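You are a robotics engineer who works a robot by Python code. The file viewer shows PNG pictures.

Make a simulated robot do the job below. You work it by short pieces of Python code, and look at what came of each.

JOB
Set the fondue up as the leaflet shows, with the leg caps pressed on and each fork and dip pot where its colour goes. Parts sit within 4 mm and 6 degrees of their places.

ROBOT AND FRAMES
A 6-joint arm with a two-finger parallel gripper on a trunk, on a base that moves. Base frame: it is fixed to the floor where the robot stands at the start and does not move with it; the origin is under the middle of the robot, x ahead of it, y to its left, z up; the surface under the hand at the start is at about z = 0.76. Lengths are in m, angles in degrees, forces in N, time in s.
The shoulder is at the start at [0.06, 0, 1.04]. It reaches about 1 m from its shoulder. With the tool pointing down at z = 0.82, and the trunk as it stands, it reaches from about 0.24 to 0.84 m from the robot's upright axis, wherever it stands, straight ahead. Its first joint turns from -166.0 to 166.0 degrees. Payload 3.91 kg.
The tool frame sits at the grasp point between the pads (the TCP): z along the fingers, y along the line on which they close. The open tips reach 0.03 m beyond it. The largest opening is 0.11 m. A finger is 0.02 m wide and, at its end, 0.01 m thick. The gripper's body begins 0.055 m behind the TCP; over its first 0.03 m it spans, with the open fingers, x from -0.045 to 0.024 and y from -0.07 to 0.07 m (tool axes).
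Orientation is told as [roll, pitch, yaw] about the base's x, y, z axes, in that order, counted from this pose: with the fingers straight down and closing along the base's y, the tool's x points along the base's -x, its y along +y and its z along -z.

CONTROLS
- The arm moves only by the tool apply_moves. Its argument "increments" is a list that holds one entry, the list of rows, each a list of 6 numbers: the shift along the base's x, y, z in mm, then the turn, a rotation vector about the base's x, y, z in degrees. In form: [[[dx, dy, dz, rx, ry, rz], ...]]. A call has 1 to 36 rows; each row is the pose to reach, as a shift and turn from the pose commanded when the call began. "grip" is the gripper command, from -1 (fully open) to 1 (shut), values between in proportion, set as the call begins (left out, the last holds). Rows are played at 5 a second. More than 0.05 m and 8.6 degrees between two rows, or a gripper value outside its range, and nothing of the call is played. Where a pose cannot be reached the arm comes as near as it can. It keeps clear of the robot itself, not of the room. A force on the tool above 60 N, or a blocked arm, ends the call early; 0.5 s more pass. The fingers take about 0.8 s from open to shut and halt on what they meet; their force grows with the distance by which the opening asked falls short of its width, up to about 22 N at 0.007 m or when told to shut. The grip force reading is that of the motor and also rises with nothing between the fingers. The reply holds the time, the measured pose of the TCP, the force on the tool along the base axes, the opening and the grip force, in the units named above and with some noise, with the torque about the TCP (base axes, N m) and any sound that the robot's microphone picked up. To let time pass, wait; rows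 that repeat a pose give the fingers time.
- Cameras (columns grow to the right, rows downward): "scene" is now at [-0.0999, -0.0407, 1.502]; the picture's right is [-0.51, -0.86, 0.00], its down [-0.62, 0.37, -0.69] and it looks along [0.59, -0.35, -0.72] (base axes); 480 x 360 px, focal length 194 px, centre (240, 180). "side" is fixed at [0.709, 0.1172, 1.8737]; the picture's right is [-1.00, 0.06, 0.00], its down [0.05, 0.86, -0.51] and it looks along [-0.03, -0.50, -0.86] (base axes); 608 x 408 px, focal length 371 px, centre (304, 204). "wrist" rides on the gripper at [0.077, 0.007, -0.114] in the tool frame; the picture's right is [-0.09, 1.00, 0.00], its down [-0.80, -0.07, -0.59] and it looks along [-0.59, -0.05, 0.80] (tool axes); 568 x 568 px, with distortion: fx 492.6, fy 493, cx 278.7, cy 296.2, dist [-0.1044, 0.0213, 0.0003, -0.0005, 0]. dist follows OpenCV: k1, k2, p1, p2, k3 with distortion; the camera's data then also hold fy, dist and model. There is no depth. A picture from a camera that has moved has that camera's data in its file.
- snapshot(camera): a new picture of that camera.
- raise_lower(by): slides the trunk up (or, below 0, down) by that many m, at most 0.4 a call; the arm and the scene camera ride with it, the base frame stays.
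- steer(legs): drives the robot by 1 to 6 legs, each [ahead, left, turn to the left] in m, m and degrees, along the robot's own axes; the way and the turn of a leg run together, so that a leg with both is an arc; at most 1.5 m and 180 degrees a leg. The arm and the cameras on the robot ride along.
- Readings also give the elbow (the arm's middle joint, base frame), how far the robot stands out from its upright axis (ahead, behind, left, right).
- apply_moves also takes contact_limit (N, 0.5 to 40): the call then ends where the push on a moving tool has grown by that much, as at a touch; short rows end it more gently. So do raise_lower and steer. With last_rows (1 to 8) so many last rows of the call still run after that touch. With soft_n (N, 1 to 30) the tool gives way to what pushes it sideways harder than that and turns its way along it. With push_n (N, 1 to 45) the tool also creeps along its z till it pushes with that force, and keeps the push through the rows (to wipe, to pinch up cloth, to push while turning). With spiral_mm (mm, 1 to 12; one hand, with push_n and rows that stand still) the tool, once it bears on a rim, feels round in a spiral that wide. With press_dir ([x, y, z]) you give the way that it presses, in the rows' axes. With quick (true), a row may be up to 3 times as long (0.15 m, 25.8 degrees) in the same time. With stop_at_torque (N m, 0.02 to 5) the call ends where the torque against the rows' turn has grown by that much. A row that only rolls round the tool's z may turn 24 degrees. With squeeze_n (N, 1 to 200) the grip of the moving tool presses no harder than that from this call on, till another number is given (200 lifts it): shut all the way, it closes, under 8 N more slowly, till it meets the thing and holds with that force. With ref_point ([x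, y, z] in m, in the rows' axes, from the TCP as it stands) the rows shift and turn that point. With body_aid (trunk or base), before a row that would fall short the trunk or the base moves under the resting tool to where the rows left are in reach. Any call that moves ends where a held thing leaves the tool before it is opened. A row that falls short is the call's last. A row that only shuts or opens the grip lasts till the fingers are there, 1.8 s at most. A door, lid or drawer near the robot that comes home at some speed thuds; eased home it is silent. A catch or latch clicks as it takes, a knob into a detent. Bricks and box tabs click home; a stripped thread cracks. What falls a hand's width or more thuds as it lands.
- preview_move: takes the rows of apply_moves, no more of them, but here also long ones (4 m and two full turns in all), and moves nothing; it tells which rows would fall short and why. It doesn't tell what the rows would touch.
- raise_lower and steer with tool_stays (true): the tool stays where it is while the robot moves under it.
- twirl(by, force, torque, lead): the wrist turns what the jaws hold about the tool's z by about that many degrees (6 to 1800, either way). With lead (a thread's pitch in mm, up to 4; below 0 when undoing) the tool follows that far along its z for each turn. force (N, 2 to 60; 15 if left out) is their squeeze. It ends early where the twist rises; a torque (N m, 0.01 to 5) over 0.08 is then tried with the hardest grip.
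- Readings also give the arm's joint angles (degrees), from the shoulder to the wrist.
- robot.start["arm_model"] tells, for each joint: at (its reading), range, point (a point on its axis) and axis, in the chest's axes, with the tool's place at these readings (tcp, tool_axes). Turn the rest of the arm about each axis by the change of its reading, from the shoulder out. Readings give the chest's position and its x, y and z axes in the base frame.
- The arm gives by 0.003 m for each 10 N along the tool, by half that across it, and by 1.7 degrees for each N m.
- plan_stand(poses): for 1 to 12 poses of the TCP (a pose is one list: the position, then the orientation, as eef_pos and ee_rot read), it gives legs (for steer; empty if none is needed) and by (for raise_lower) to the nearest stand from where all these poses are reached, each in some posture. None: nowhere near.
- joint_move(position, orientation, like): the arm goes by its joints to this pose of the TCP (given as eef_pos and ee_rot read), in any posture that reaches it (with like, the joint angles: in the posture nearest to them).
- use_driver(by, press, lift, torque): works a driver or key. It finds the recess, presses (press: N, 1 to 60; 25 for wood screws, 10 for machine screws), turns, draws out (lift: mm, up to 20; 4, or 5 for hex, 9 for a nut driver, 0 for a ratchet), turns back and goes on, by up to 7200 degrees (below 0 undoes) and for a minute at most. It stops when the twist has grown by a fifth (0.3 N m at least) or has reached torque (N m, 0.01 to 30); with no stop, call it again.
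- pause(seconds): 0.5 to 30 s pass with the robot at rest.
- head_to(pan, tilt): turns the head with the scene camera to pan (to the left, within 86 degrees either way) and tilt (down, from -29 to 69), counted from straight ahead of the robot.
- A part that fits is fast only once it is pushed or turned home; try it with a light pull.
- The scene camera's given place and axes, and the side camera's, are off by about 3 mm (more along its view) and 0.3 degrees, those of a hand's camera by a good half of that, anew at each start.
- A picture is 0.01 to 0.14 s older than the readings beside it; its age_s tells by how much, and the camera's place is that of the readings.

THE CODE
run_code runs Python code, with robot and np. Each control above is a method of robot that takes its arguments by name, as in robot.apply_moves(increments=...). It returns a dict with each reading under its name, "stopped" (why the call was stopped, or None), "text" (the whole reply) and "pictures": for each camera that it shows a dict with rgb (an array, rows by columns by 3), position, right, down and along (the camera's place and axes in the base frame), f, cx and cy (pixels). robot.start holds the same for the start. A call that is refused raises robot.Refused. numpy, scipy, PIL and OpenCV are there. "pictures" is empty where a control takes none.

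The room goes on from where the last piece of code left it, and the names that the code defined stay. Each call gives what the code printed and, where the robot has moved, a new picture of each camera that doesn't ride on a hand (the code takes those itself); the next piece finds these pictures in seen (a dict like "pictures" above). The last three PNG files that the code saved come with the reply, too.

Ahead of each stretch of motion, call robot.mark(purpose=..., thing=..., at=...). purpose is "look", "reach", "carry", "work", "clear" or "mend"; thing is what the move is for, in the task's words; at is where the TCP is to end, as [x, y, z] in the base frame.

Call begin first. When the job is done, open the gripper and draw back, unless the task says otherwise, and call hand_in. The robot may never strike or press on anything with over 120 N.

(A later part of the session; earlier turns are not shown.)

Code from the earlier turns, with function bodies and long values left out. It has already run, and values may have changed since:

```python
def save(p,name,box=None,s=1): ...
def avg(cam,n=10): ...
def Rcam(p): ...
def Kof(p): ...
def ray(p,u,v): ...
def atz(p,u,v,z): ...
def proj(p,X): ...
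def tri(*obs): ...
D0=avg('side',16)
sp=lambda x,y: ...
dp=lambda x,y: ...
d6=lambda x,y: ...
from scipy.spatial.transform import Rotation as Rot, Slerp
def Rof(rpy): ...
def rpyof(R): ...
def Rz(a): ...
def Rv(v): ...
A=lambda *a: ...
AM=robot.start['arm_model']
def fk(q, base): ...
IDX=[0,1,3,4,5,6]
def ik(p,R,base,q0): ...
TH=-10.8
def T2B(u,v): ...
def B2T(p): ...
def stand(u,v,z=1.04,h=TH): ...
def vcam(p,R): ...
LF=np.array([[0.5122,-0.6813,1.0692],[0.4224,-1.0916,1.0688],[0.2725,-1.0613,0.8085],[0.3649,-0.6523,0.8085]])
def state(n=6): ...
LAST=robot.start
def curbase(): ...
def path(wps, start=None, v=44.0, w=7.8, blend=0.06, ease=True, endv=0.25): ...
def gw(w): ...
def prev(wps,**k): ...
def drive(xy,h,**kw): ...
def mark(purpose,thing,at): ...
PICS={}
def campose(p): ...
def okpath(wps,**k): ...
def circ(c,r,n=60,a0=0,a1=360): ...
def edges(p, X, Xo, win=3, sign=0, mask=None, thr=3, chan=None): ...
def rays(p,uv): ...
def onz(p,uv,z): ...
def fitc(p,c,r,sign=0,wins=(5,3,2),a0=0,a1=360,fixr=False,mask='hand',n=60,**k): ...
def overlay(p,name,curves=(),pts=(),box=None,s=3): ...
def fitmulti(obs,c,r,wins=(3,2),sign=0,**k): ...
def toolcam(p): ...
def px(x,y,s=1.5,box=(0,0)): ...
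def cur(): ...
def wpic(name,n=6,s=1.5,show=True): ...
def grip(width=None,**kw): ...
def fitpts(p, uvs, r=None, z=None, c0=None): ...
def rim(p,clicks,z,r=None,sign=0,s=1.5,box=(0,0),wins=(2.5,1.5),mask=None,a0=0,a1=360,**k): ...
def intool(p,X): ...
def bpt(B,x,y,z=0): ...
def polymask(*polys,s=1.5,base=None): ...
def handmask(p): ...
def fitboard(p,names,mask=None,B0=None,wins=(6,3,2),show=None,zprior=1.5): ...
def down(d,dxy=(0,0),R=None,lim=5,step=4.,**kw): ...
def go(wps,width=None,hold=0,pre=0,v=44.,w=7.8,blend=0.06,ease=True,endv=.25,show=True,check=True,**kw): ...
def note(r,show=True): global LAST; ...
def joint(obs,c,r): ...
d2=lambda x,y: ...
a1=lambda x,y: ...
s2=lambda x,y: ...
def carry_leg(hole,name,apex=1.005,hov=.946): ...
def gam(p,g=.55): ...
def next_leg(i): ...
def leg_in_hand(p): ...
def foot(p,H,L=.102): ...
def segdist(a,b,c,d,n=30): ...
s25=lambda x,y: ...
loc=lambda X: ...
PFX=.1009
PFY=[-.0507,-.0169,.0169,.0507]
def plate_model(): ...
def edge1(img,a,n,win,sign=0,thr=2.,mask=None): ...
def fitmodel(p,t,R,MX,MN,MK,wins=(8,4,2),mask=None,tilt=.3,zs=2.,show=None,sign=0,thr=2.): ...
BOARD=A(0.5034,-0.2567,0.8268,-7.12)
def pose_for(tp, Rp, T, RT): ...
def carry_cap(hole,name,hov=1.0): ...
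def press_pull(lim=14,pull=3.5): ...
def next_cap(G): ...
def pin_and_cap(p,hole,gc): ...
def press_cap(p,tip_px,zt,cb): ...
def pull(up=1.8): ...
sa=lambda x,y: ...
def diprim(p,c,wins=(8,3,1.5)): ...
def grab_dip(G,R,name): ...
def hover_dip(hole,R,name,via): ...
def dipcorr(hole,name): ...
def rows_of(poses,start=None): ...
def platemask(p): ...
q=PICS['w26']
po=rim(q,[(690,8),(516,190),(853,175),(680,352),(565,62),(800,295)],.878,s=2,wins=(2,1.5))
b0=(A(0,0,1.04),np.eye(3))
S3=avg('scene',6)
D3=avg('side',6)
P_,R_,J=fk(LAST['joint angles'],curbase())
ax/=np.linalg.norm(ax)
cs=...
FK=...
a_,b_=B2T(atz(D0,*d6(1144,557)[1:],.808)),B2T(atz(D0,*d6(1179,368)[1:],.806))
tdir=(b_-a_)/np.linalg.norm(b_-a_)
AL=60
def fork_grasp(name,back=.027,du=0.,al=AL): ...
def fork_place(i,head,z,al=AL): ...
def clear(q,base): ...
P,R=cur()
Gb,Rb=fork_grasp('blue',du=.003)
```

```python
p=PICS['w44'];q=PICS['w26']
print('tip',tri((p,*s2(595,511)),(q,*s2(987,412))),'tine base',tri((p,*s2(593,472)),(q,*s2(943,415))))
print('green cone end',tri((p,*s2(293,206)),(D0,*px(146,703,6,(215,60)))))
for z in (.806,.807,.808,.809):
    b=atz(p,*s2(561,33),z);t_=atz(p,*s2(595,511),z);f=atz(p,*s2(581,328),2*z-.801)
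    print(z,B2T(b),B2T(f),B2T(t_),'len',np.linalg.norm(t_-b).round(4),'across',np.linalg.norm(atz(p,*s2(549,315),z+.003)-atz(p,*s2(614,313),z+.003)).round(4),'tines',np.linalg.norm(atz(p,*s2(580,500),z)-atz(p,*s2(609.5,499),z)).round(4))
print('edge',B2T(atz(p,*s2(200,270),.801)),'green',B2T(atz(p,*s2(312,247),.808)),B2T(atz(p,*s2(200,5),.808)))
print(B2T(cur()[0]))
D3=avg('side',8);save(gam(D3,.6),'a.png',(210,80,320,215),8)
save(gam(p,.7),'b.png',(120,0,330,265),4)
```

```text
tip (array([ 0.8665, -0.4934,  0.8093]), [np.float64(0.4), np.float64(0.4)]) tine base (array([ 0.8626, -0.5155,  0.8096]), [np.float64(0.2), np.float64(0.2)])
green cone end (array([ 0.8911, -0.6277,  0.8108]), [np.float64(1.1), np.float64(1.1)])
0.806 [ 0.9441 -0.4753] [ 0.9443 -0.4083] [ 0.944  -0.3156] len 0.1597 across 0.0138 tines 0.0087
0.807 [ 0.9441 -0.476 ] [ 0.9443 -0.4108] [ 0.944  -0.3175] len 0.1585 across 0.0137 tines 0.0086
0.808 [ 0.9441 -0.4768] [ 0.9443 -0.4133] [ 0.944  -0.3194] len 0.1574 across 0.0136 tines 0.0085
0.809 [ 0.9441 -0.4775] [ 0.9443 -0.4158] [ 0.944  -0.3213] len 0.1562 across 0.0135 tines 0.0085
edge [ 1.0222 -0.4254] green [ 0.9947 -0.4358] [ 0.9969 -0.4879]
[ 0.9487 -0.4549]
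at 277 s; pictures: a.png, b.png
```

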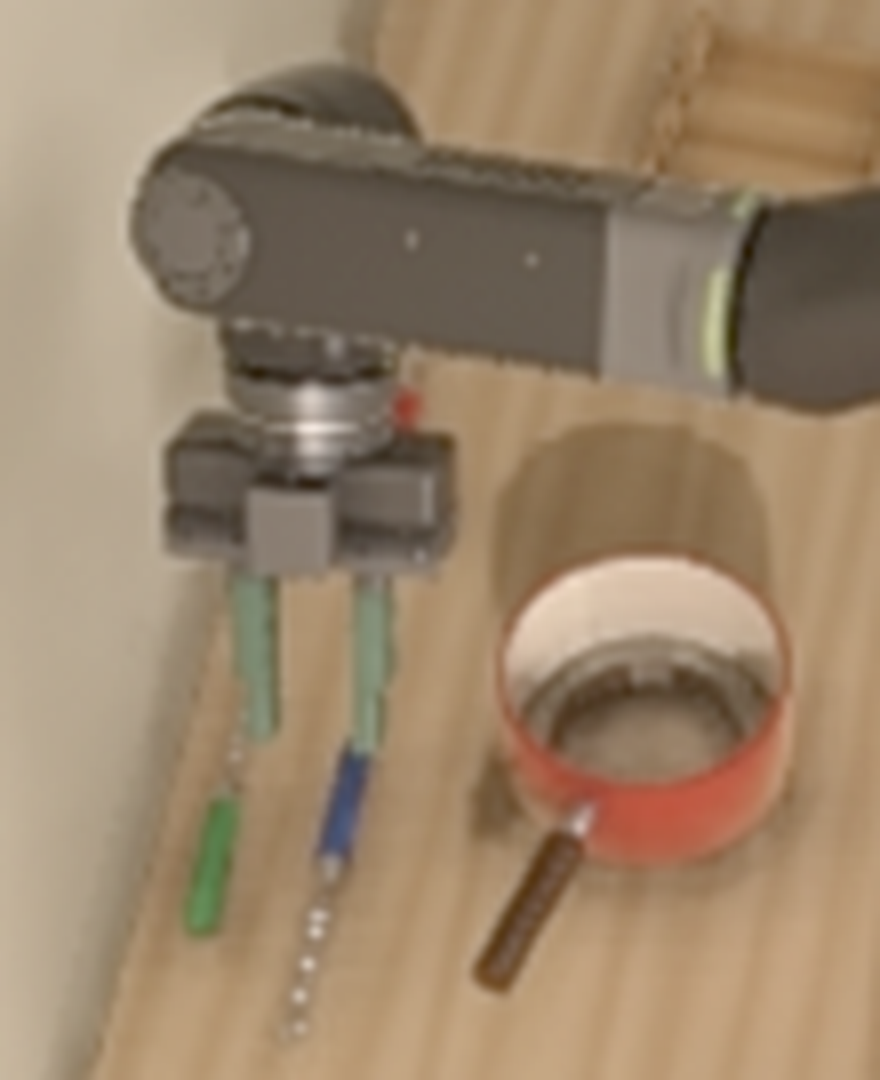

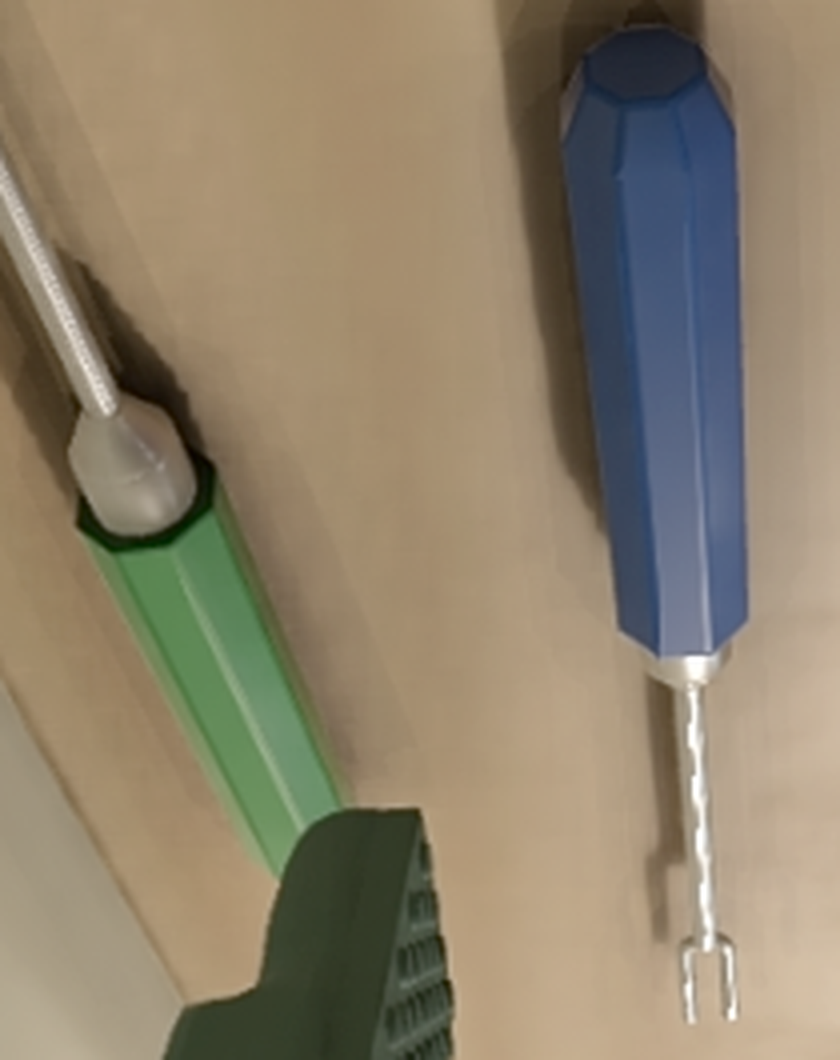

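```python
FK['blue']=(A(.9443,-.4133),A(.944,-.3194));FK['green']=(A(.9947,-.436),A(.9986,-.529))
def descend_to(G,R,lim=4):
    ps=path([(G,R)],v=5,ease=False);return note(robot.apply_moves(increments=[rows_of(ps)],contact_limit=lim))
G,Rb=fork_grasp('blue',du=.001);G[2]=.8338;mark('reach','blue fork',G)
P,R=cur();down(P[2]-G[2],(G-P)[:2],Rb,lim=4,step=5)
r=grip();pb=wpic('w45',n=10,s=2);print(cur()[0],rpyof(cur()[1]))
```

```text
t 279.8 p [0.845, -0.6232, 0.8327] rot [0.3, -29.9, 79.1] F [0.0, 0.6, 0.6] M [-0.02, -0.02, 0.01] w 0.0335 gf 0.1 stop 
t 280.6 p [0.8447, -0.6235, 0.833] rot [-0.1, -29.7, 79.3] F [-0.7, 0.3, 0.1] M [0.04, -0.03, 0.0] w 0.0132 gf 21.3 stop 
    ['mean force: [-0.2, -0.14, 0.3]']
[ 0.8439 -0.6236  0.833 ] [ -0.1243 -29.6395  79.3802]
at 281 s; pictures: scene, side, w45.png
```

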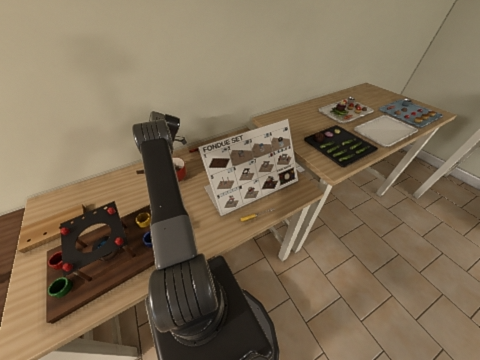

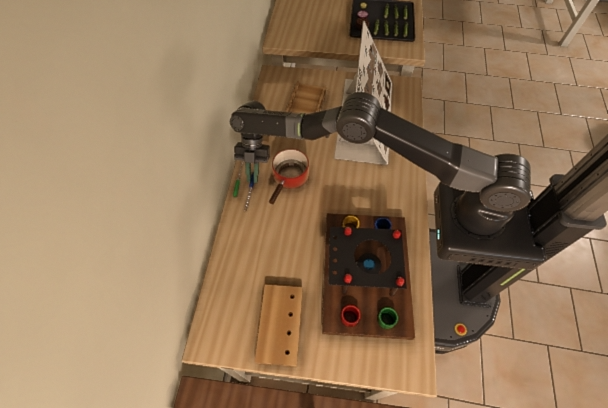

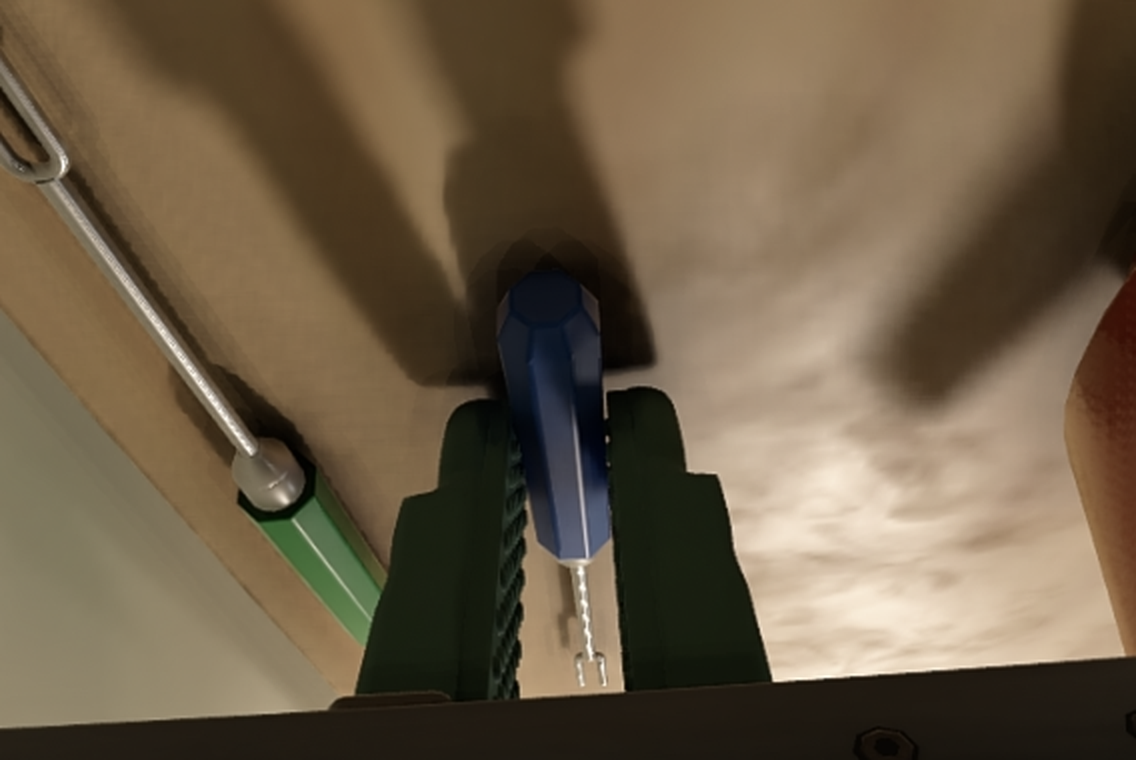

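```python
def fork_in_hand(p,butt,tip,z=.808,s=2):
    b=atz(p,*px(*butt,s),z);t_=atz(p,*px(*tip,s),z);print('butt',B2T(b),'tip',B2T(t_),'len',np.linalg.norm(t_-b))
    d=(t_-b)/np.linalg.norm(t_-b);t_=b+d*.1574
    bT,tT=intool(p,b),intool(p,t_);print('tool butt',bT,'tip',tT,'dir',(tT-bT)/.1574);return bT,tT
bT,tT=fork_in_hand(pb,(546,297),(592,686))
save(gam(pb,.6),'a.png',(215,120,350,355),4)
```

```text
butt [ 0.9454 -0.477 ] tip [ 0.9464 -0.3194] len 0.15756705901179022
tool butt [0.032  0.0005 0.0106] tip [-0.1048 -0.0008  0.0884] dir [-0.8691 -0.0085  0.4945]
at 281 s; pictures: a.png
```

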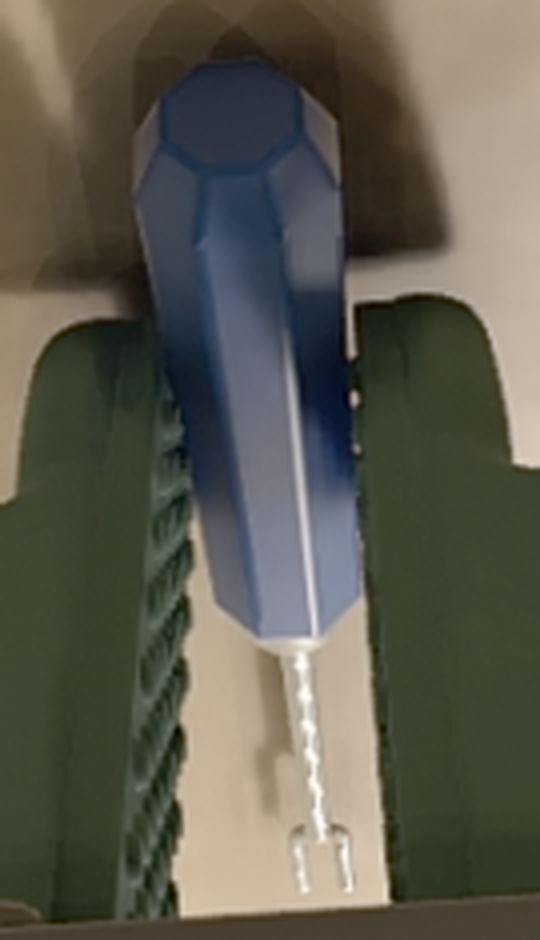

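```python
ZP=.9305
def upright(bT,tT,head):
    R=Rof([0,60,head+180]);d=R@(tT-bT);d/=np.linalg.norm(d);ax=np.cross(d,A(0,0,-1));return Rv(ax/np.linalg.norm(ax)*np.degrees(np.arcsin(np.linalg.norm(ax))))@R
def fork_hover(i,head,bT,tT,back=.014,up=.012):
    R=upright(bT,tT,head);H=bpt(BOARD,PFX,PFY[i]);h=Rz(head)@A(1,0,0)
    return A(H[0],H[1],ZP+up)-h*back-R@tT,R
def trace(wps,pts,every=2,**k):
    ps=path(wps,**k);q_=np.array(LAST['joint angles'],float);base=curbase()
    for j,(P_,R_) in enumerate(ps):
        q_,e=ik(P_,R_,base,q_)
        if j%every==0 or j==len(ps)-1: print(j,q_[IDX].round(),round(e,1),'lf',clear(q_,base)[0],'tcp',np.r_[B2T(P_),P_[2]].round(3),[np.r_[B2T(P_+R_@t),(P_+R_@t)[2]].round(3).tolist() for t in pts])
P,R=cur();Ph,Rh=fork_hover(0,-70,bT,tT)
wp=[(P+A(0,0,.085),R,.04),(A(.76,-.46,1.09),Rof([0,15,92]),.08),(Ph+A(0.005,0,.035),Rh,.03),(Ph,Rh)]
trace(wp,[tT],v=40,w=7.5,endv=.12)
```

```text
0 [  10.   80.   20.   29.   87. -103.] 0.0 lf 0.142 tcp [ 0.946 -0.454  0.849] [[0.946, -0.32, 0.824]]
2 [   9.   74.   22.   28.   89. -101.] 0.0 lf 0.166 tcp [ 0.942 -0.449  0.913] [[0.942, -0.315, 0.884]]
4 [  3.  62.  35.  16.  83. -99.] 0.0 lf 0.238 tcp [ 0.912 -0.411  0.97 ] [[0.905, -0.285, 0.914]]
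6 [ -5.  53.  47.   2.  79. -93.] 0.0 lf 0.315 tcp [ 0.876 -0.365  1.024] [[0.864, -0.258, 0.939]]
8 [-14.  46.  56. -12.  79. -85.] 0.0 lf 0.368 tcp [ 0.837 -0.32   1.07 ] [[0.822, -0.237, 0.963]]
10 [-24.  39.  68. -26.  77. -76.] 0.0 lf 0.404 tcp [ 0.786 -0.277  1.094] [[0.773, -0.221, 0.97]]
12 [-34.  35.  81. -40.  77. -64.] 0.0 lf 0.404 tcp [ 0.725 -0.234  1.102] [[0.72, -0.209, 0.967]]
14 [-45.  33.  90. -50.  83. -53.] 0.0 lf 0.404 tcp [ 0.665 -0.191  1.109] [[0.67, -0.196, 0.972]]
16 [-51.  35.  95. -54.  86. -47.] 0.0 lf 0.404 tcp [ 0.631 -0.169  1.095] [[0.643, -0.19, 0.96]]
18 [-52.  36.  96. -54.  85. -44.] 0.0 lf 0.404 tcp [ 0.627 -0.168  1.077] [[0.639, -0.19, 0.943]]
at 281 s; pictures: none, as the robot has not moved
```

```python
mark('carry','blue fork',Ph-A(0,0,.105))
go(wp,v=38,w=7.2,endv=.12)
def forkpic(name,i,tT):
    p=wpic(name,n=12,show=False);P,R=p['tcp'];H=bpt(BOARD,PFX,PFY[i]);H[2]=ZP
    cs=[circ(A(*bpt(BOARD,PFX,y)[:2],ZP),.00565,30) for y in PFY]+[np.array([P+R@tT])]
    save(gam(p,.7),name+'.png',(0,0,568,380),1.5);overlay(gam(p,.7),'a.png',curves=cs,box=(255,280,330,355),s=10);return p
p=forkpic('w46',0,tT)
```

```text
t 285.7 p [0.5845, -0.2825, 1.0782] rot [1.2, 60.2, 110.9] F [-0.2, -0.6, -0.8] M [0.03, 0.0, -0.02] w 0.0132 gf 21.9 stop
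at 286 s; pictures: scene, side, w46.png, a.png
```

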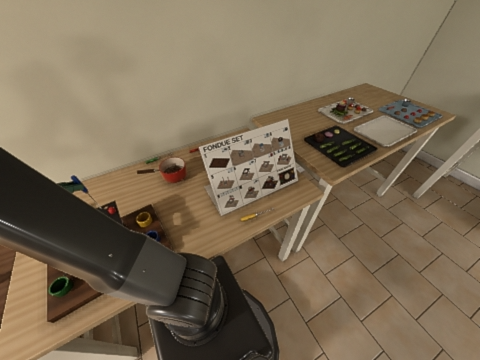

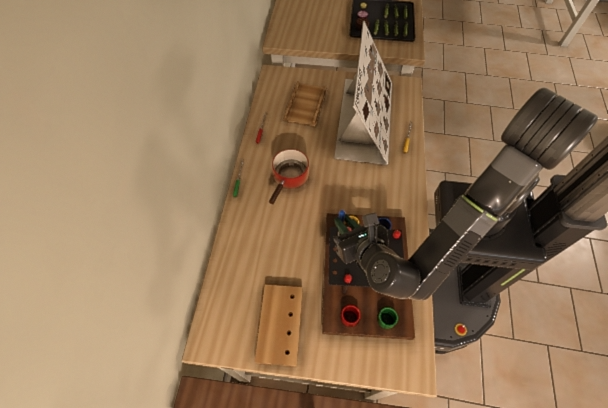

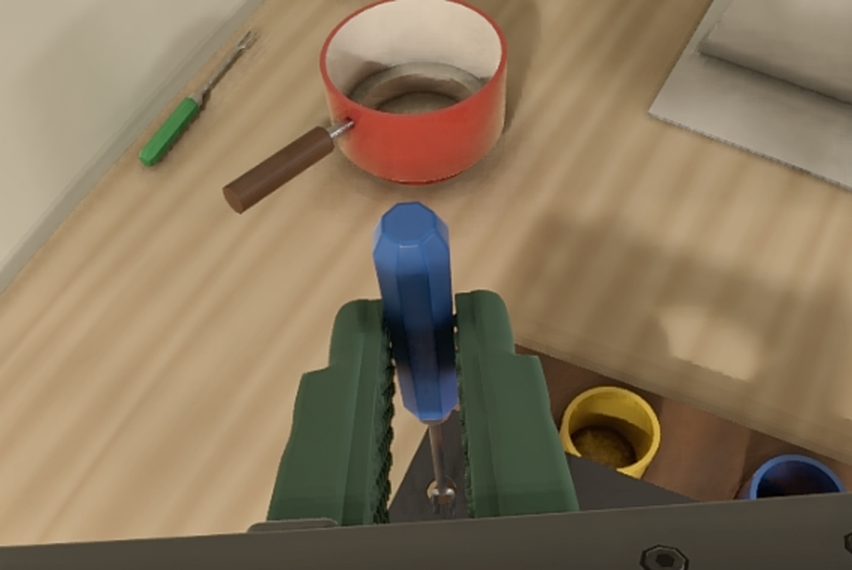

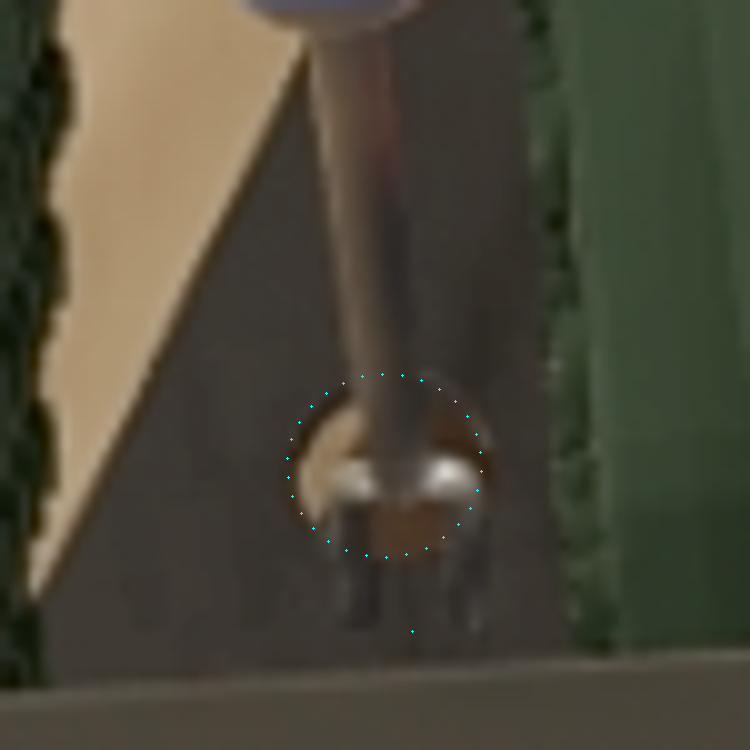

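```python
def insert_fork(p,hole_px,tT,name,lim=2.5):
    P,R=cur();H=atz(p,*hole_px,ZP);tip=P+R@tT;d=(H-tip)*1000;print('to hole',d);assert np.linalg.norm(d[:2])<22 and -20<d[2]<-6
    mark('carry',name+' fork',P+d/1000-A(0,0,.094))
    rows=[[d[0]*a,d[1]*a,z,0,0,0] for a,z in ((.3,d[2]*.05),(.62,d[2]*.15),(.88,d[2]*.3),(1,d[2]*.5),(1,d[2]*.75))]
    rows+=[[d[0],d[1],d[2]-z,0,0,0] for z in [0,3,7]+list(np.arange(12,88,5.))+[90,93,96,99]]
    r=note(robot.apply_moves(increments=[[[float(x) for x in w] for w in rows]],contact_limit=lim))
    P,R=cur();dep=(ZP-(P+R@tT)[2])*1000;print('tip depth',dep);return dep
dep=insert_fork(p,px(392,468,10,(255,280)),tT,'blue')
p=wpic('w47',n=8,show=False);save(gam(p,.7),'w47.png',(0,0,568,380),1.5)
```

```text
to hole [  5.5399 -12.9359 -12.277 ]
t 291.6 p [0.5909, -0.296, 0.9742] rot [1.2, 60.2, 111.0] F [-0.7, -0.1, 0.5] M [0.0, 0.02, -0.01] w 0.0132 gf 21.9 stop stopped in row 27: the force on the tool changed by as much as was ask
tip depth 91.66324712518248
at 292 s; pictures: scene, side, w47.png
```

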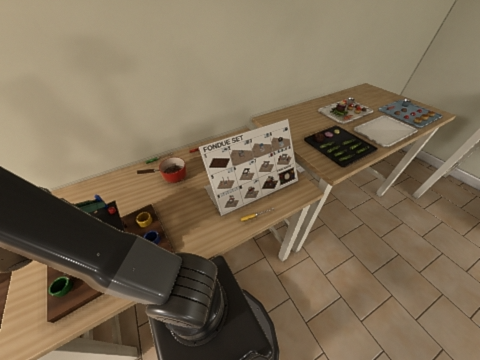

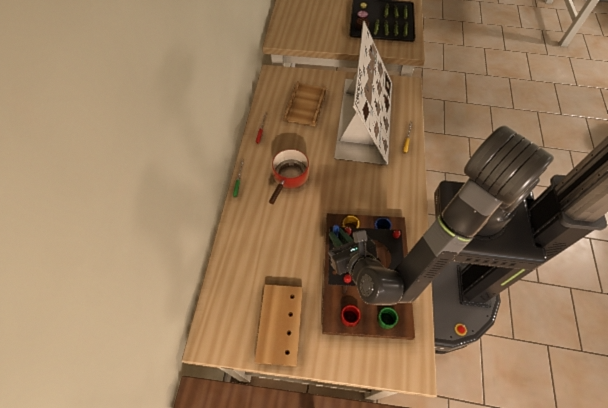

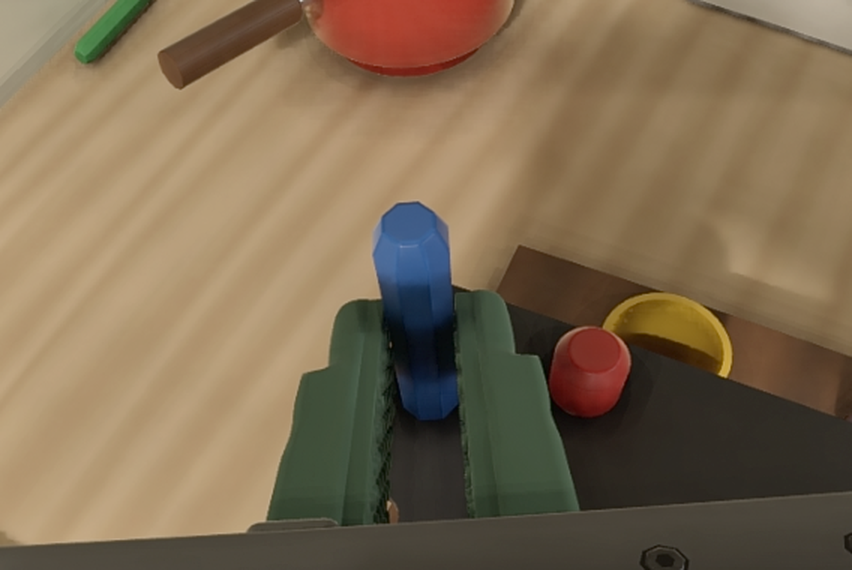

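```python
HP=np.array([[x,y,z] for x in (-.045,.024) for y in (-.06,.06) for z in (-.055,-.10)]+[[x,y,.031] for x in (-.01,.01) for y in (-.025,.025)]+[[.077+a,.006+b,-.114+c] for a in (-.015,.02) for b in (-.018,.018) for c in (-.02,.012)])
def cloud(P_,R_,extra=()):
    X=np.vstack([HP]+[np.atleast_2d(e) for e in extra]);return X@R_.T+P_
def trace(wps,extra=(),every=2,**k):
    ps=path(wps,**k);q_=np.array(LAST['joint angles'],float);base=curbase()
    for j,(P_,R_) in enumerate(ps):
        q_,e=ik(P_,R_,base,q_);X=cloud(P_,R_,extra);U=X@Rz(-TH).T;Bc=(X-BOARD[:3])@Rz(BOARD[3])
        over=(Bc[:,0]<.135)&(Bc[:,0]>-.1)&(abs(Bc[:,1])<.1);pot=np.linalg.norm(U[:,:2]-A(.818,-.4825),axis=1)<.075
        lf=min(min(segdist(x,x,LF[0],LF[1],20),segdist(x,x,LF[0],LF[3],20)) for x in X)
        if j%every==0 or j==len(ps)-1: print(j,q_[IDX].round(),round(e,1),'lf',clear(q_,base)[0],round(lf,3),'tcp',np.r_[B2T(P_),P_[2]].round(3),'maxu',U[:,0].max().round(3),'zplate',X[over,2].min().round(3) if over.any() else '-','zpot',X[pot,2].min().round(3) if pot.any() else '-')
P,R=cur();Gg,Rgn=fork_grasp('green',back=.023,du=-.015);Gg[2]=.8338
mid=Slerp([0,1],Rot.from_matrix([R,Rgn]))
wp=[(P-R[:,2]*.035,R,.015),(P-R[:,2]*.05+A(.03,.0,.05),mid(.12).as_matrix(),.04),(A(.78,-.36,1.06),mid(.62).as_matrix(),.08),(Gg+A(-.02,.01,.12),Rgn,.05),(Gg+A(0,0,.045),Rgn)]
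trace(wp,v=42,w=8.3,endv=.15)
```

```text
0 [-51.  46. 100. -57.  76. -34.] 0.0 lf 0.408 0.367 tcp [ 0.627 -0.168  0.982] maxu 0.665 zplate 0.958 zpot -
2 [-53.  42.  97. -55.  78. -49.] 0.0 lf 0.408 0.388 tcp [ 0.631 -0.145  1.022] maxu 0.669 zplate 0.994 zpot -
4 [-50.  39.  94. -55.  75. -71.] 0.0 lf 0.408 0.391 tcp [ 0.66  -0.144  1.05 ] maxu 0.697 zplate 1.029 zpot -
6 [-44.  38.  91. -55.  68. -92.] 0.0 lf 0.408 0.384 tcp [ 0.699 -0.159  1.052] maxu 0.732 zplate 1.033 zpot -
8 [ -39.   39.   86.  -51.   64. -116.] 0.0 lf 0.408 0.375 tcp [ 0.739 -0.173  1.054] maxu 0.777 zplate 1.072 zpot -
10 [ -35.   41.   79.  -45.   63. -141.] 0.0 lf 0.408 0.364 tcp [ 0.778 -0.187  1.057] maxu 0.825 zplate - zpot -
12 [ -30.   45.   70.  -39.   65. -166.] 0.0 lf 0.408 0.367 tcp [ 0.817 -0.204  1.057] maxu 0.871 zplate - zpot -
14 [ -27.   48.   71.  -45.   61. -172.] 36.4 lf 0.408 0.368 tcp [ 0.853 -0.238  1.042] maxu 0.908 zplate - zpot -
16 [ -21.   50.   77.  -59.   49. -172.] 77.2 lf 0.385 0.343 tcp [ 0.887 -0.287  1.014] maxu 0.939 zplate - zpot -
18 [ -13.   53.   83.  -80.   37. -172.] 110.3 lf 0.316 0.318 tcp [ 0.92  -0.337  0.986] maxu 0.978 zplate - zpot -
20 [  -4.   57.   83. -101.   26. -172.] 133.8 lf 0.245 0.318 tcp [ 0.952 -0.382  0.952] maxu 1.01 zplate - zpot -
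22 [  -2.   63.   79. -106.   23. -172.] 134.1 lf 0.224 0.34 tcp [ 0.972 -0.397  0.901] maxu 1.032 zplate - zpot -
24 [  -2.   65.   77. -106.   23. -172.] 132.1 lf 0.222 0.35 tcp [ 0.978 -0.398  0.879] maxu 1.039 zplate - zpot -
at 292 s; pictures: none, as the robot has not moved
```

```python
def rollin(Ra,Rb,sgn):
    ax=np.cross(Ra[:,2],Rb[:,2]);an=np.degrees(np.arctan2(np.linalg.norm(ax),Ra[:,2]@Rb[:,2]));ax=ax/np.linalg.norm(ax)*an
    M=(Rv(ax)@Ra).T@Rb;ph=np.degrees(np.arctan2(M[1,0],M[0,0]))
    if ph*sgn<0: ph+=360*sgn
    print('roll',round(ph),'tilt',round(an));return lambda s,t=None:Rv(ax*(s if t is None else t))@Ra@Rz(ph*s)
f=rollin(R,Rgn,1)
wp=[(P-R[:,2]*.035,R,.015),(P-R[:,2]*.05+A(.03,.0,.05),f(.12),.04),(A(.73,-.34,1.06),f(.55),.08),(A(.82,-.47,1.01),f(.9),.06),(Gg+A(-.01,.005,.10),Rgn,.04),(Gg+A(0,0,.045),Rgn)]
trace(wp,v=42,w=8.3,endv=.15)
```

```text
roll 201 tilt 36
0 [-51.  46. 100. -57.  76. -34.] 0.0 lf 0.408 0.367 tcp [ 0.627 -0.168  0.982] maxu 0.665 zplate 0.958 zpot -
2 [-53.  43.  95. -53.  80. -30.] 0.0 lf 0.408 0.388 tcp [ 0.628 -0.148  1.015] maxu 0.665 zplate 0.987 zpot -
4 [-51.  41.  90. -50.  83. -20.] 0.0 lf 0.408 0.398 tcp [ 0.646 -0.14   1.046] maxu 0.684 zplate 1.013 zpot -
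6 [-48.  42.  86. -49.  84.  -9.] 0.0 lf 0.408 0.396 tcp [ 0.67  -0.15   1.051] maxu 0.72 zplate 1.014 zpot -
8 [-44.  44.  81. -47.  84.   3.] 0.0 lf 0.408 0.388 tcp [ 0.696 -0.161  1.053] maxu 0.751 zplate 1.027 zpot -
10 [-41.  45.  77. -46.  84.  14.] 0.0 lf 0.408 0.378 tcp [ 0.722 -0.172  1.055] maxu 0.777 zplate 1.056 zpot -
12 [-38.  46.  73. -44.  83.  26.] 0.0 lf 0.408 0.371 tcp [ 0.748 -0.183  1.057] maxu 0.796 zplate 1.116 zpot -
14 [-35.  47.  69. -42.  82.  38.] 0.0 lf 0.408 0.366 tcp [ 0.773 -0.196  1.058] maxu 0.811 zplate 1.106 zpot -
16 [-32.  49.  65. -40.  82.  49.] 0.0 lf 0.408 0.358 tcp [ 0.799 -0.215  1.052] maxu 0.842 zplate - zpot -
18 [-28.  52.  60. -39.  82.  61.] 0.0 lf 0.408 0.35 tcp [ 0.825 -0.24   1.041] maxu 0.883 zplate - zpot -
20 [-24.  55.  55. -36.  82.  73.] 0.0 lf 0.402 0.347 tcp [ 0.85  -0.265  1.029] maxu 0.918 zplate - zpot -
22 [-21.  58.  50. -34.  82.  84.] 0.0 lf 0.387 0.335 tcp [ 0.876 -0.291  1.018] maxu 0.946 zplate - zpot -
24 [-17.  63.  43. -32.  82.  94.] 0.0 lf 0.361 0.322 tcp [ 0.908 -0.326  0.994] maxu 0.976 zplate - zpot -
26 [-12.  72.  31. -30.  83. 100.] 0.0 lf 0.316 0.323 tcp [ 0.951 -0.376  0.95 ] maxu 1.014 zplate - zpot -
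28 [-10.  79.  23. -30.  83. 102.] 0.0 lf 0.288 0.341 tcp [ 0.974 -0.397  0.901] maxu 1.034 zplate - zpot -
30 [ -9.  82.  21. -30.  83. 102.] 0.0 lf 0.282 0.35 tcp [ 0.978 -0.398  0.879] maxu 1.039 zplate - zpot -
at 292 s; pictures: none, as the robot has not moved
```

```python
Gg,Rgn=fork_grasp('green',back=.023,du=-.017);Gg[2]=.8338
mark('clear','blue fork',P-R[:,2]*.04);grip(.026)
go([(P-R[:,2]*.04,R)],endv=.8,show=False)
mark('reach','green fork',Gg)
go([(P-R[:,2]*.05+A(.03,.0,.05),f(.12),.04),(A(.73,-.34,1.06),f(.55),.08),(A(.82,-.47,1.01),f(.9),.06),(Gg+A(-.01,.005,.10),Rgn,.04),(Gg+A(0,0,.045),Rgn)],width=.06,v=42,w=8.0,endv=.15)
p=wpic('w48',n=10,s=2)
```

```text
t 292.4 p [0.5903, -0.2951, 0.9734] rot [1.2, 60.2, 111.2] F [-0.6, -0.7, 0.3] M [0.01, 0.0, 0.0] w 0.0264 gf 0.1 stop 
    ['mean force: [0.11, -0.09, 0.64]']
t 300.5 p [0.8874, -0.5749, 0.8798] rot [0.4, -29.9, -98.7] F [1.4, -0.9, 0.2] M [-0.02, 0.0, -0.02] w 0.06 gf 0.0 stop
at 300 s; pictures: scene, side, w48.png
```

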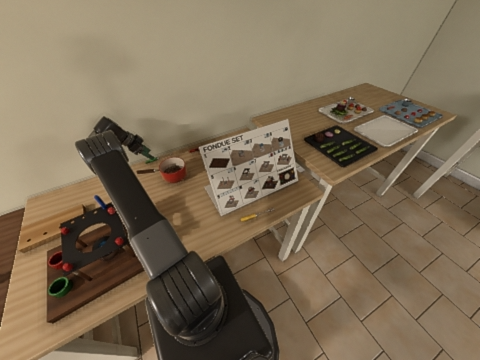

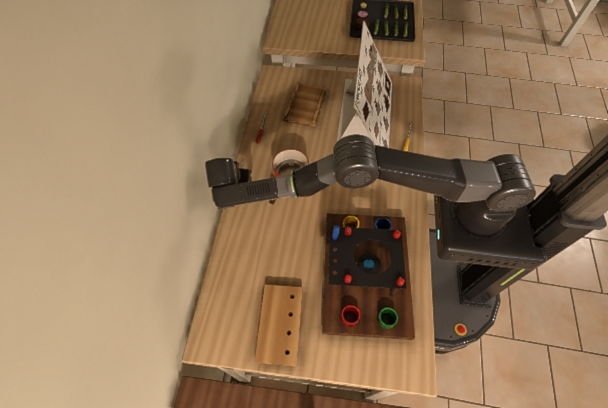

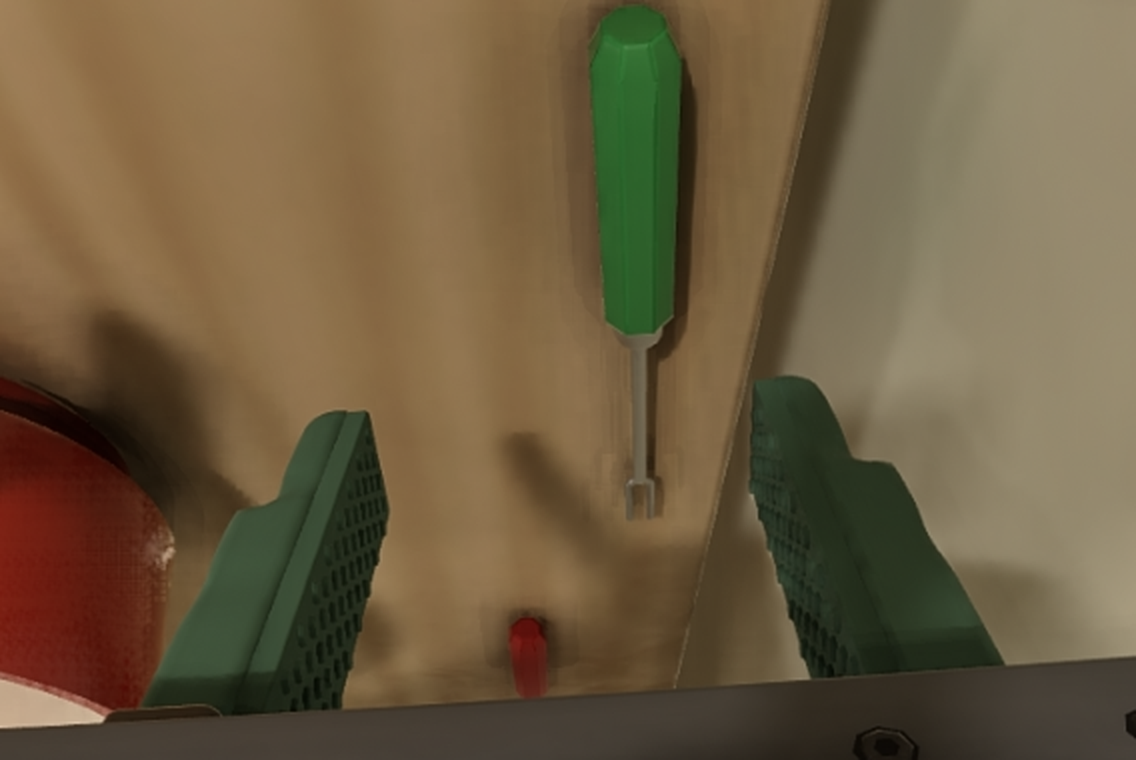

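```python
p=PICS['w48'];b=atz(p,*s2(635,25),.808);t_=atz(p,*s2(641,519),.808);print(B2T(b),B2T(t_),np.linalg.norm(b-t_),B2T(cur()[0]),'red butt',B2T(atz(p,*s2(528,626),.808)))
d=B2T(t_-b);d/=np.linalg.norm(d);FK['green']=(B2T(b)+d*.0635,B2T(t_))
G,Rgn=fork_grasp('green',back=.023,du=-.016);G[2]=.8338;print(B2T(G),rpyof(Rgn));mark('reach','green fork',G)
P,R=cur();r=down(P[2]-G[2],(G-P)[:2],Rgn,lim=4,step=5)
assert cur()[0][2]<.837
r=grip();pg=wpic('w49',n=10,s=2);print(cur()[0],rpyof(cur()[1]))
```

```text
[ 0.9949 -0.3717] [ 1.0018 -0.5274] 0.15583988571893095 [ 0.9799 -0.3991] red butt [ 0.9645 -0.6041]
[ 0.98   -0.3974] [  0.     -30.     -98.2718]
t 303.0 p [0.8861, -0.5729, 0.8347] rot [0.0, -30.4, -98.5] F [-0.5, -0.7, -0.3] M [-0.01, -0.04, -0.04] w 0.06 gf 0.1 stop 
t 304.1 p [0.8856, -0.573, 0.8347] rot [-0.1, -30.3, -98.5] F [-0.1, 0.2, 0.9] M [-0.02, 0.01, 0.02] w 0.0136 gf 22.1 stop 
    ['mean force: [0.01, 0.02, 0.34]']
[ 0.8866 -0.5732  0.8339] [ -0.0758 -30.2328 -98.4261]
at 304 s; pictures: scene, side, w49.png
```

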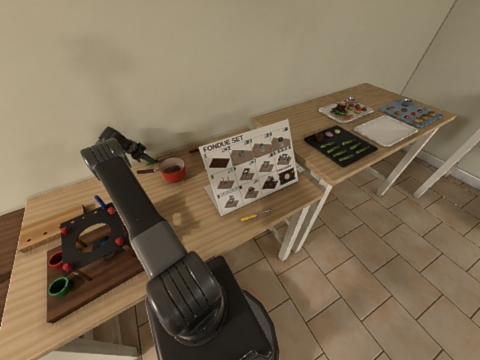

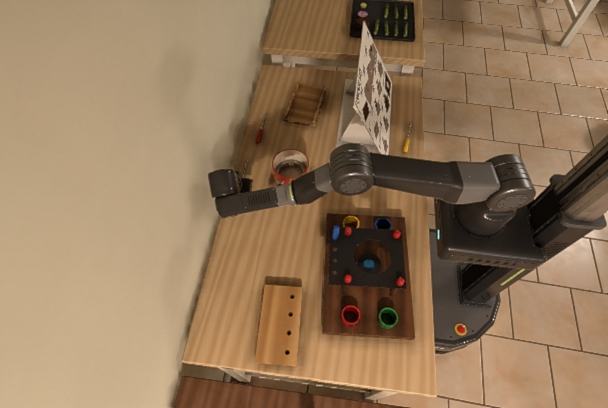

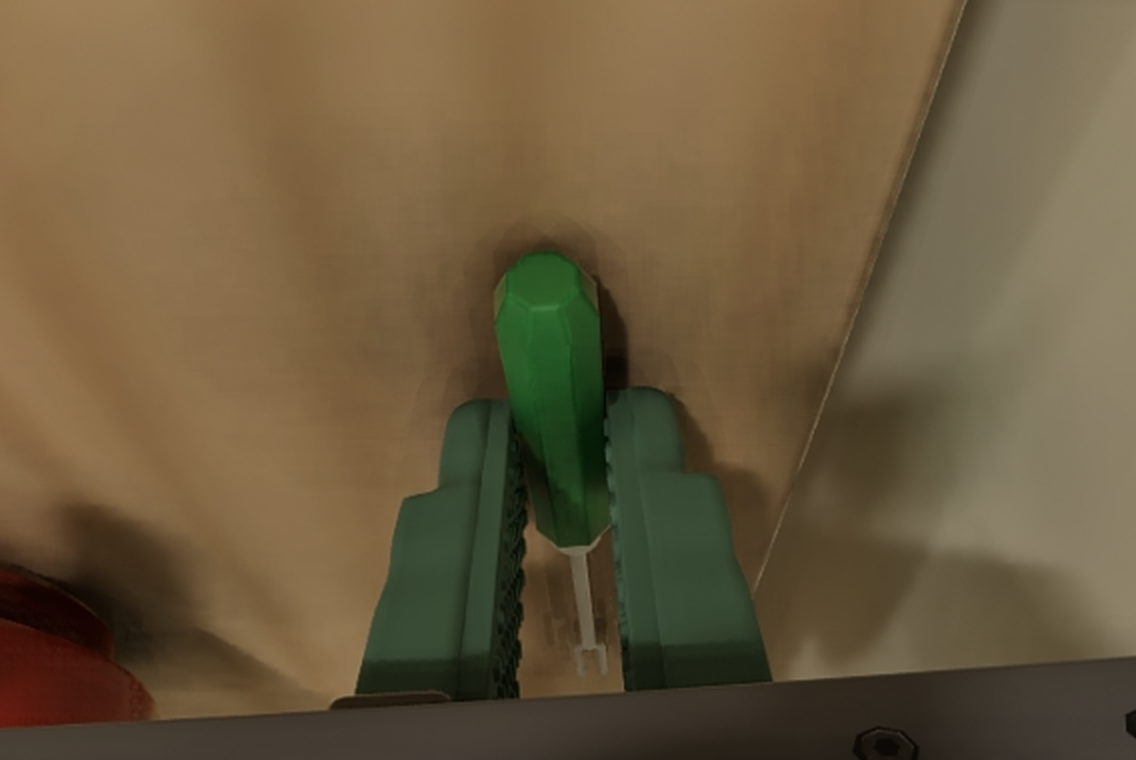

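```python
bT,tT=fork_in_hand(pg,(543,279),(593,674))
P,R=cur();Ph,Rh=fork_hover(1,-70,bT,tT);f=rollin(R,Rh,-1)
wp=[(P+A(-.006,0,.06),R,.035),(A(.82,-.47,1.0),f(.12),.06),(A(.72,-.33,1.10),f(.6),.08),(Ph+A(0.008,0,.035),Rh,.03),(Ph,Rh)]
trace(wp,extra=[tT,bT],v=42,w=8,endv=.12)
ps=path(wp,v=42,w=8,endv=.12);bl=bpt(BOARD,PFX,PFY[0]);print(min(segdist(a+b@tT,a+b@bT,bl+A(0,0,.104),bl+A(0,0,.168)) for a,b in ps))
```

```text
butt [ 0.9777 -0.372 ] tip [ 0.9834 -0.5288] len 0.15692628987118934
tool butt [0.0347 0.0004 0.0098] tip [-0.1013 -0.0003  0.0891] dir [-0.864  -0.0042  0.5035]
roll -201 tilt 35
0 [-10.  83.  22. -30.  80. 104.] 0.0 lf 0.28 0.358 tcp [ 0.977 -0.397  0.85 ] maxu 1.037 zplate - zpot -
2 [-11.  75.  30. -31.  81. 101.] 0.0 lf 0.303 0.334 tcp [ 0.959 -0.383  0.911] maxu 1.022 zplate - zpot -
4 [-16.  66.  42. -32.  80.  95.] 0.0 lf 0.349 0.323 tcp [ 0.919 -0.337  0.966] maxu 0.987 zplate - zpot -
6 [-20.  60.  49. -34.  82.  85.] 0.0 lf 0.378 0.332 tcp [ 0.887 -0.302  1.004] maxu 0.957 zplate - zpot -
8 [-23.  57.  53. -36.  83.  73.] 0.0 lf 0.393 0.345 tcp [ 0.866 -0.282  1.022] maxu 0.947 zplate - zpot -
10 [-25.  55.  56. -39.  84.  61.] 0.0 lf 0.403 0.343 tcp [ 0.846 -0.263  1.038] maxu 0.945 zplate - zpot -
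12 [-28.  52.  60. -41.  84.  48.] 0.0 lf 0.406 0.346 tcp [ 0.826 -0.244  1.054] maxu 0.937 zplate - zpot -
14 [-31.  49.  64. -43.  84.  36.] 0.0 lf 0.406 0.353 tcp [ 0.806 -0.225  1.07 ] maxu 0.923 zplate - zpot -
16 [-34.  46.  67. -45.  84.  23.] 0.0 lf 0.406 0.365 tcp [ 0.786 -0.206  1.086] maxu 0.902 zplate 1.144 zpot -
18 [-37.  44.  70. -46.  85.  11.] 0.0 lf 0.406 0.376 tcp [ 0.764 -0.189  1.098] maxu 0.871 zplate 1.163 zpot -
20 [-40.  42.  74. -48.  86.  -1.] 0.0 lf 0.406 0.38 tcp [ 0.739 -0.177  1.102] maxu 0.831 zplate 1.108 zpot -
22 [-43.  41.  78. -49.  87. -13.] 0.0 lf 0.406 0.386 tcp [ 0.713 -0.166  1.104] maxu 0.787 zplate 1.078 zpot -
24 [-47.  39.  82. -51.  88. -25.] 0.0 lf 0.406 0.388 tcp [ 0.686 -0.155  1.106] maxu 0.74 zplate 1.071 zpot -
26 [-50.  38.  85. -52.  89. -36.] 0.0 lf 0.406 0.393 tcp [ 0.66  -0.144  1.108] maxu 0.695 zplate 1.078 zpot -
28 [-53.  36.  89. -52.  89. -47.] 0.0 lf 0.406 0.4 tcp [ 0.635 -0.134  1.106] maxu 0.673 zplate 0.974 zpot -
30 [-54.  38.  92. -52.  87. -45.] 0.0 lf 0.406 0.4 tcp [ 0.625 -0.134  1.08 ] maxu 0.663 zplate 0.947 zpot -
31 [-54.  38.  92. -52.  87. -44.] 0.0 lf 0.406 0.4 tcp [ 0.624 -0.134  1.075] maxu 0.662 zplate 0.942 zpot -
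0.04669792267777918
at 304 s; pictures: none, as the robot has not moved
```

```python
mark('carry','green fork',Ph-A(0,0,.105))
go(wp,v=42,w=8,endv=.12)
p=forkpic('w50',1,tT)
```

```text
t 311.4 p [0.5887, -0.2489, 1.0739] rot [0.6, 59.7, 110.3] F [-0.2, 0.4, 0.0] M [0.0, 0.03, -0.02] w 0.0136 gf 22.3 stop
at 311 s; pictures: scene, side, w50.png, a.png
```

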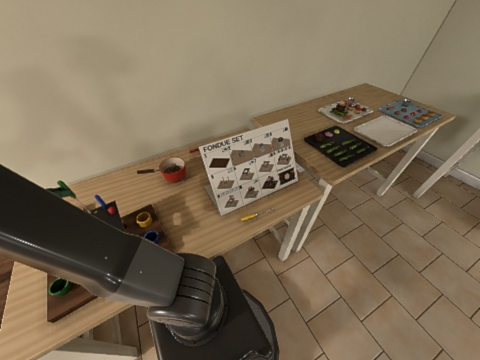

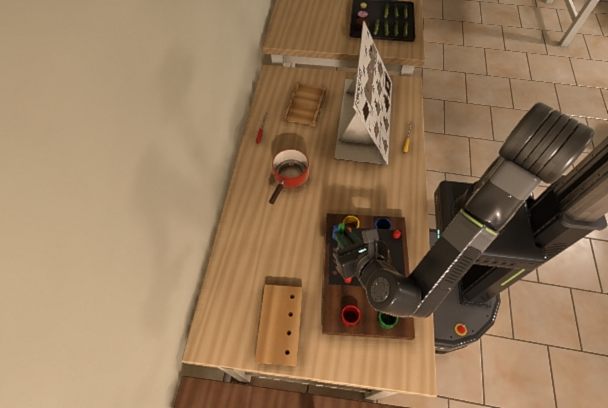

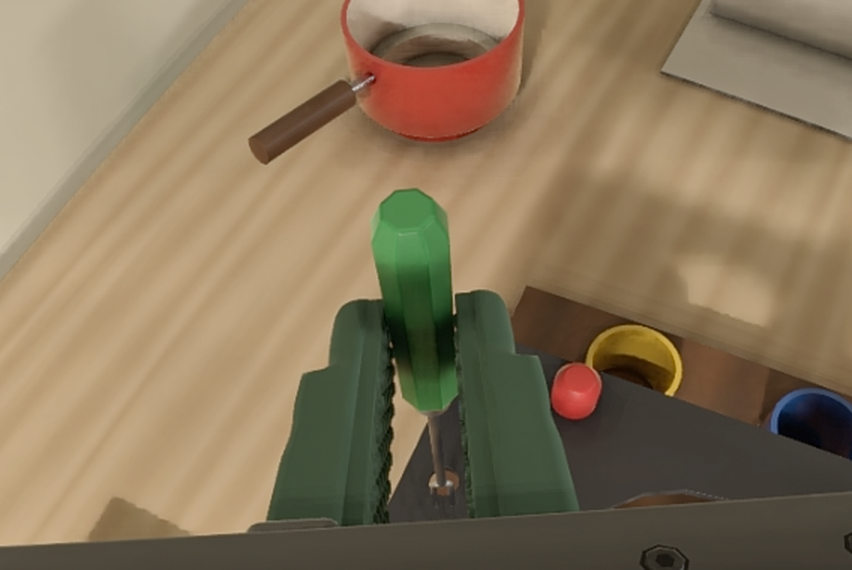

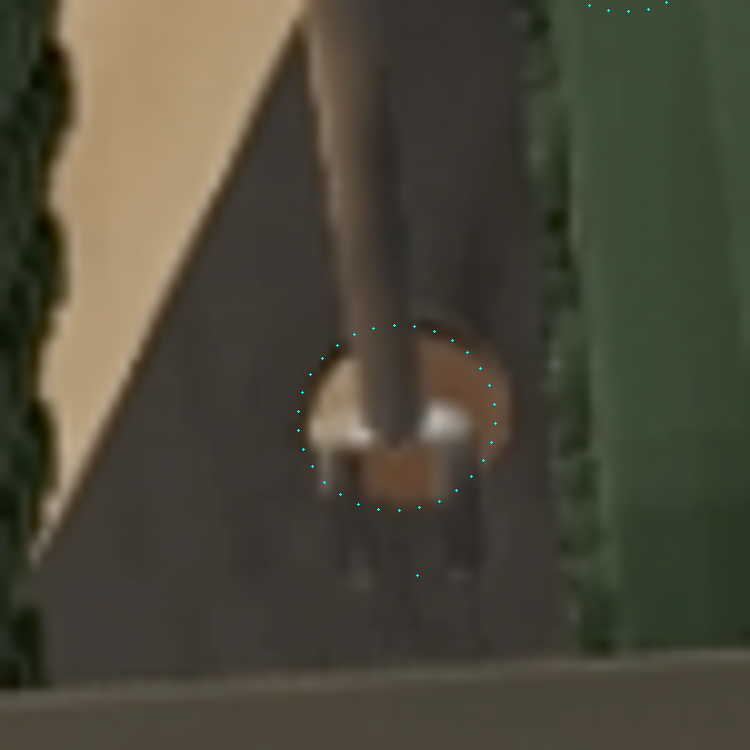

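```python
dep=insert_fork(p,px(412,413,10,(255,280)),tT,'green')
p=wpic('w51',n=8,show=False);save(gam(p,.7),'w51.png',(0,0,568,380),1.2)
```

```text
to hole [  4.4171 -12.4456 -10.3908]
t 317.4 p [0.5927, -0.2608, 0.972] rot [0.6, 59.8, 110.3] F [-0.2, 0.2, 0.5] M [0.02, -0.06, -0.01] w 0.0136 gf 22.2 stop stopped in row 28: the force on the tool changed by as much as was ask
tip depth 91.22143239482472
at 317 s; pictures: scene, side, w51.png
```

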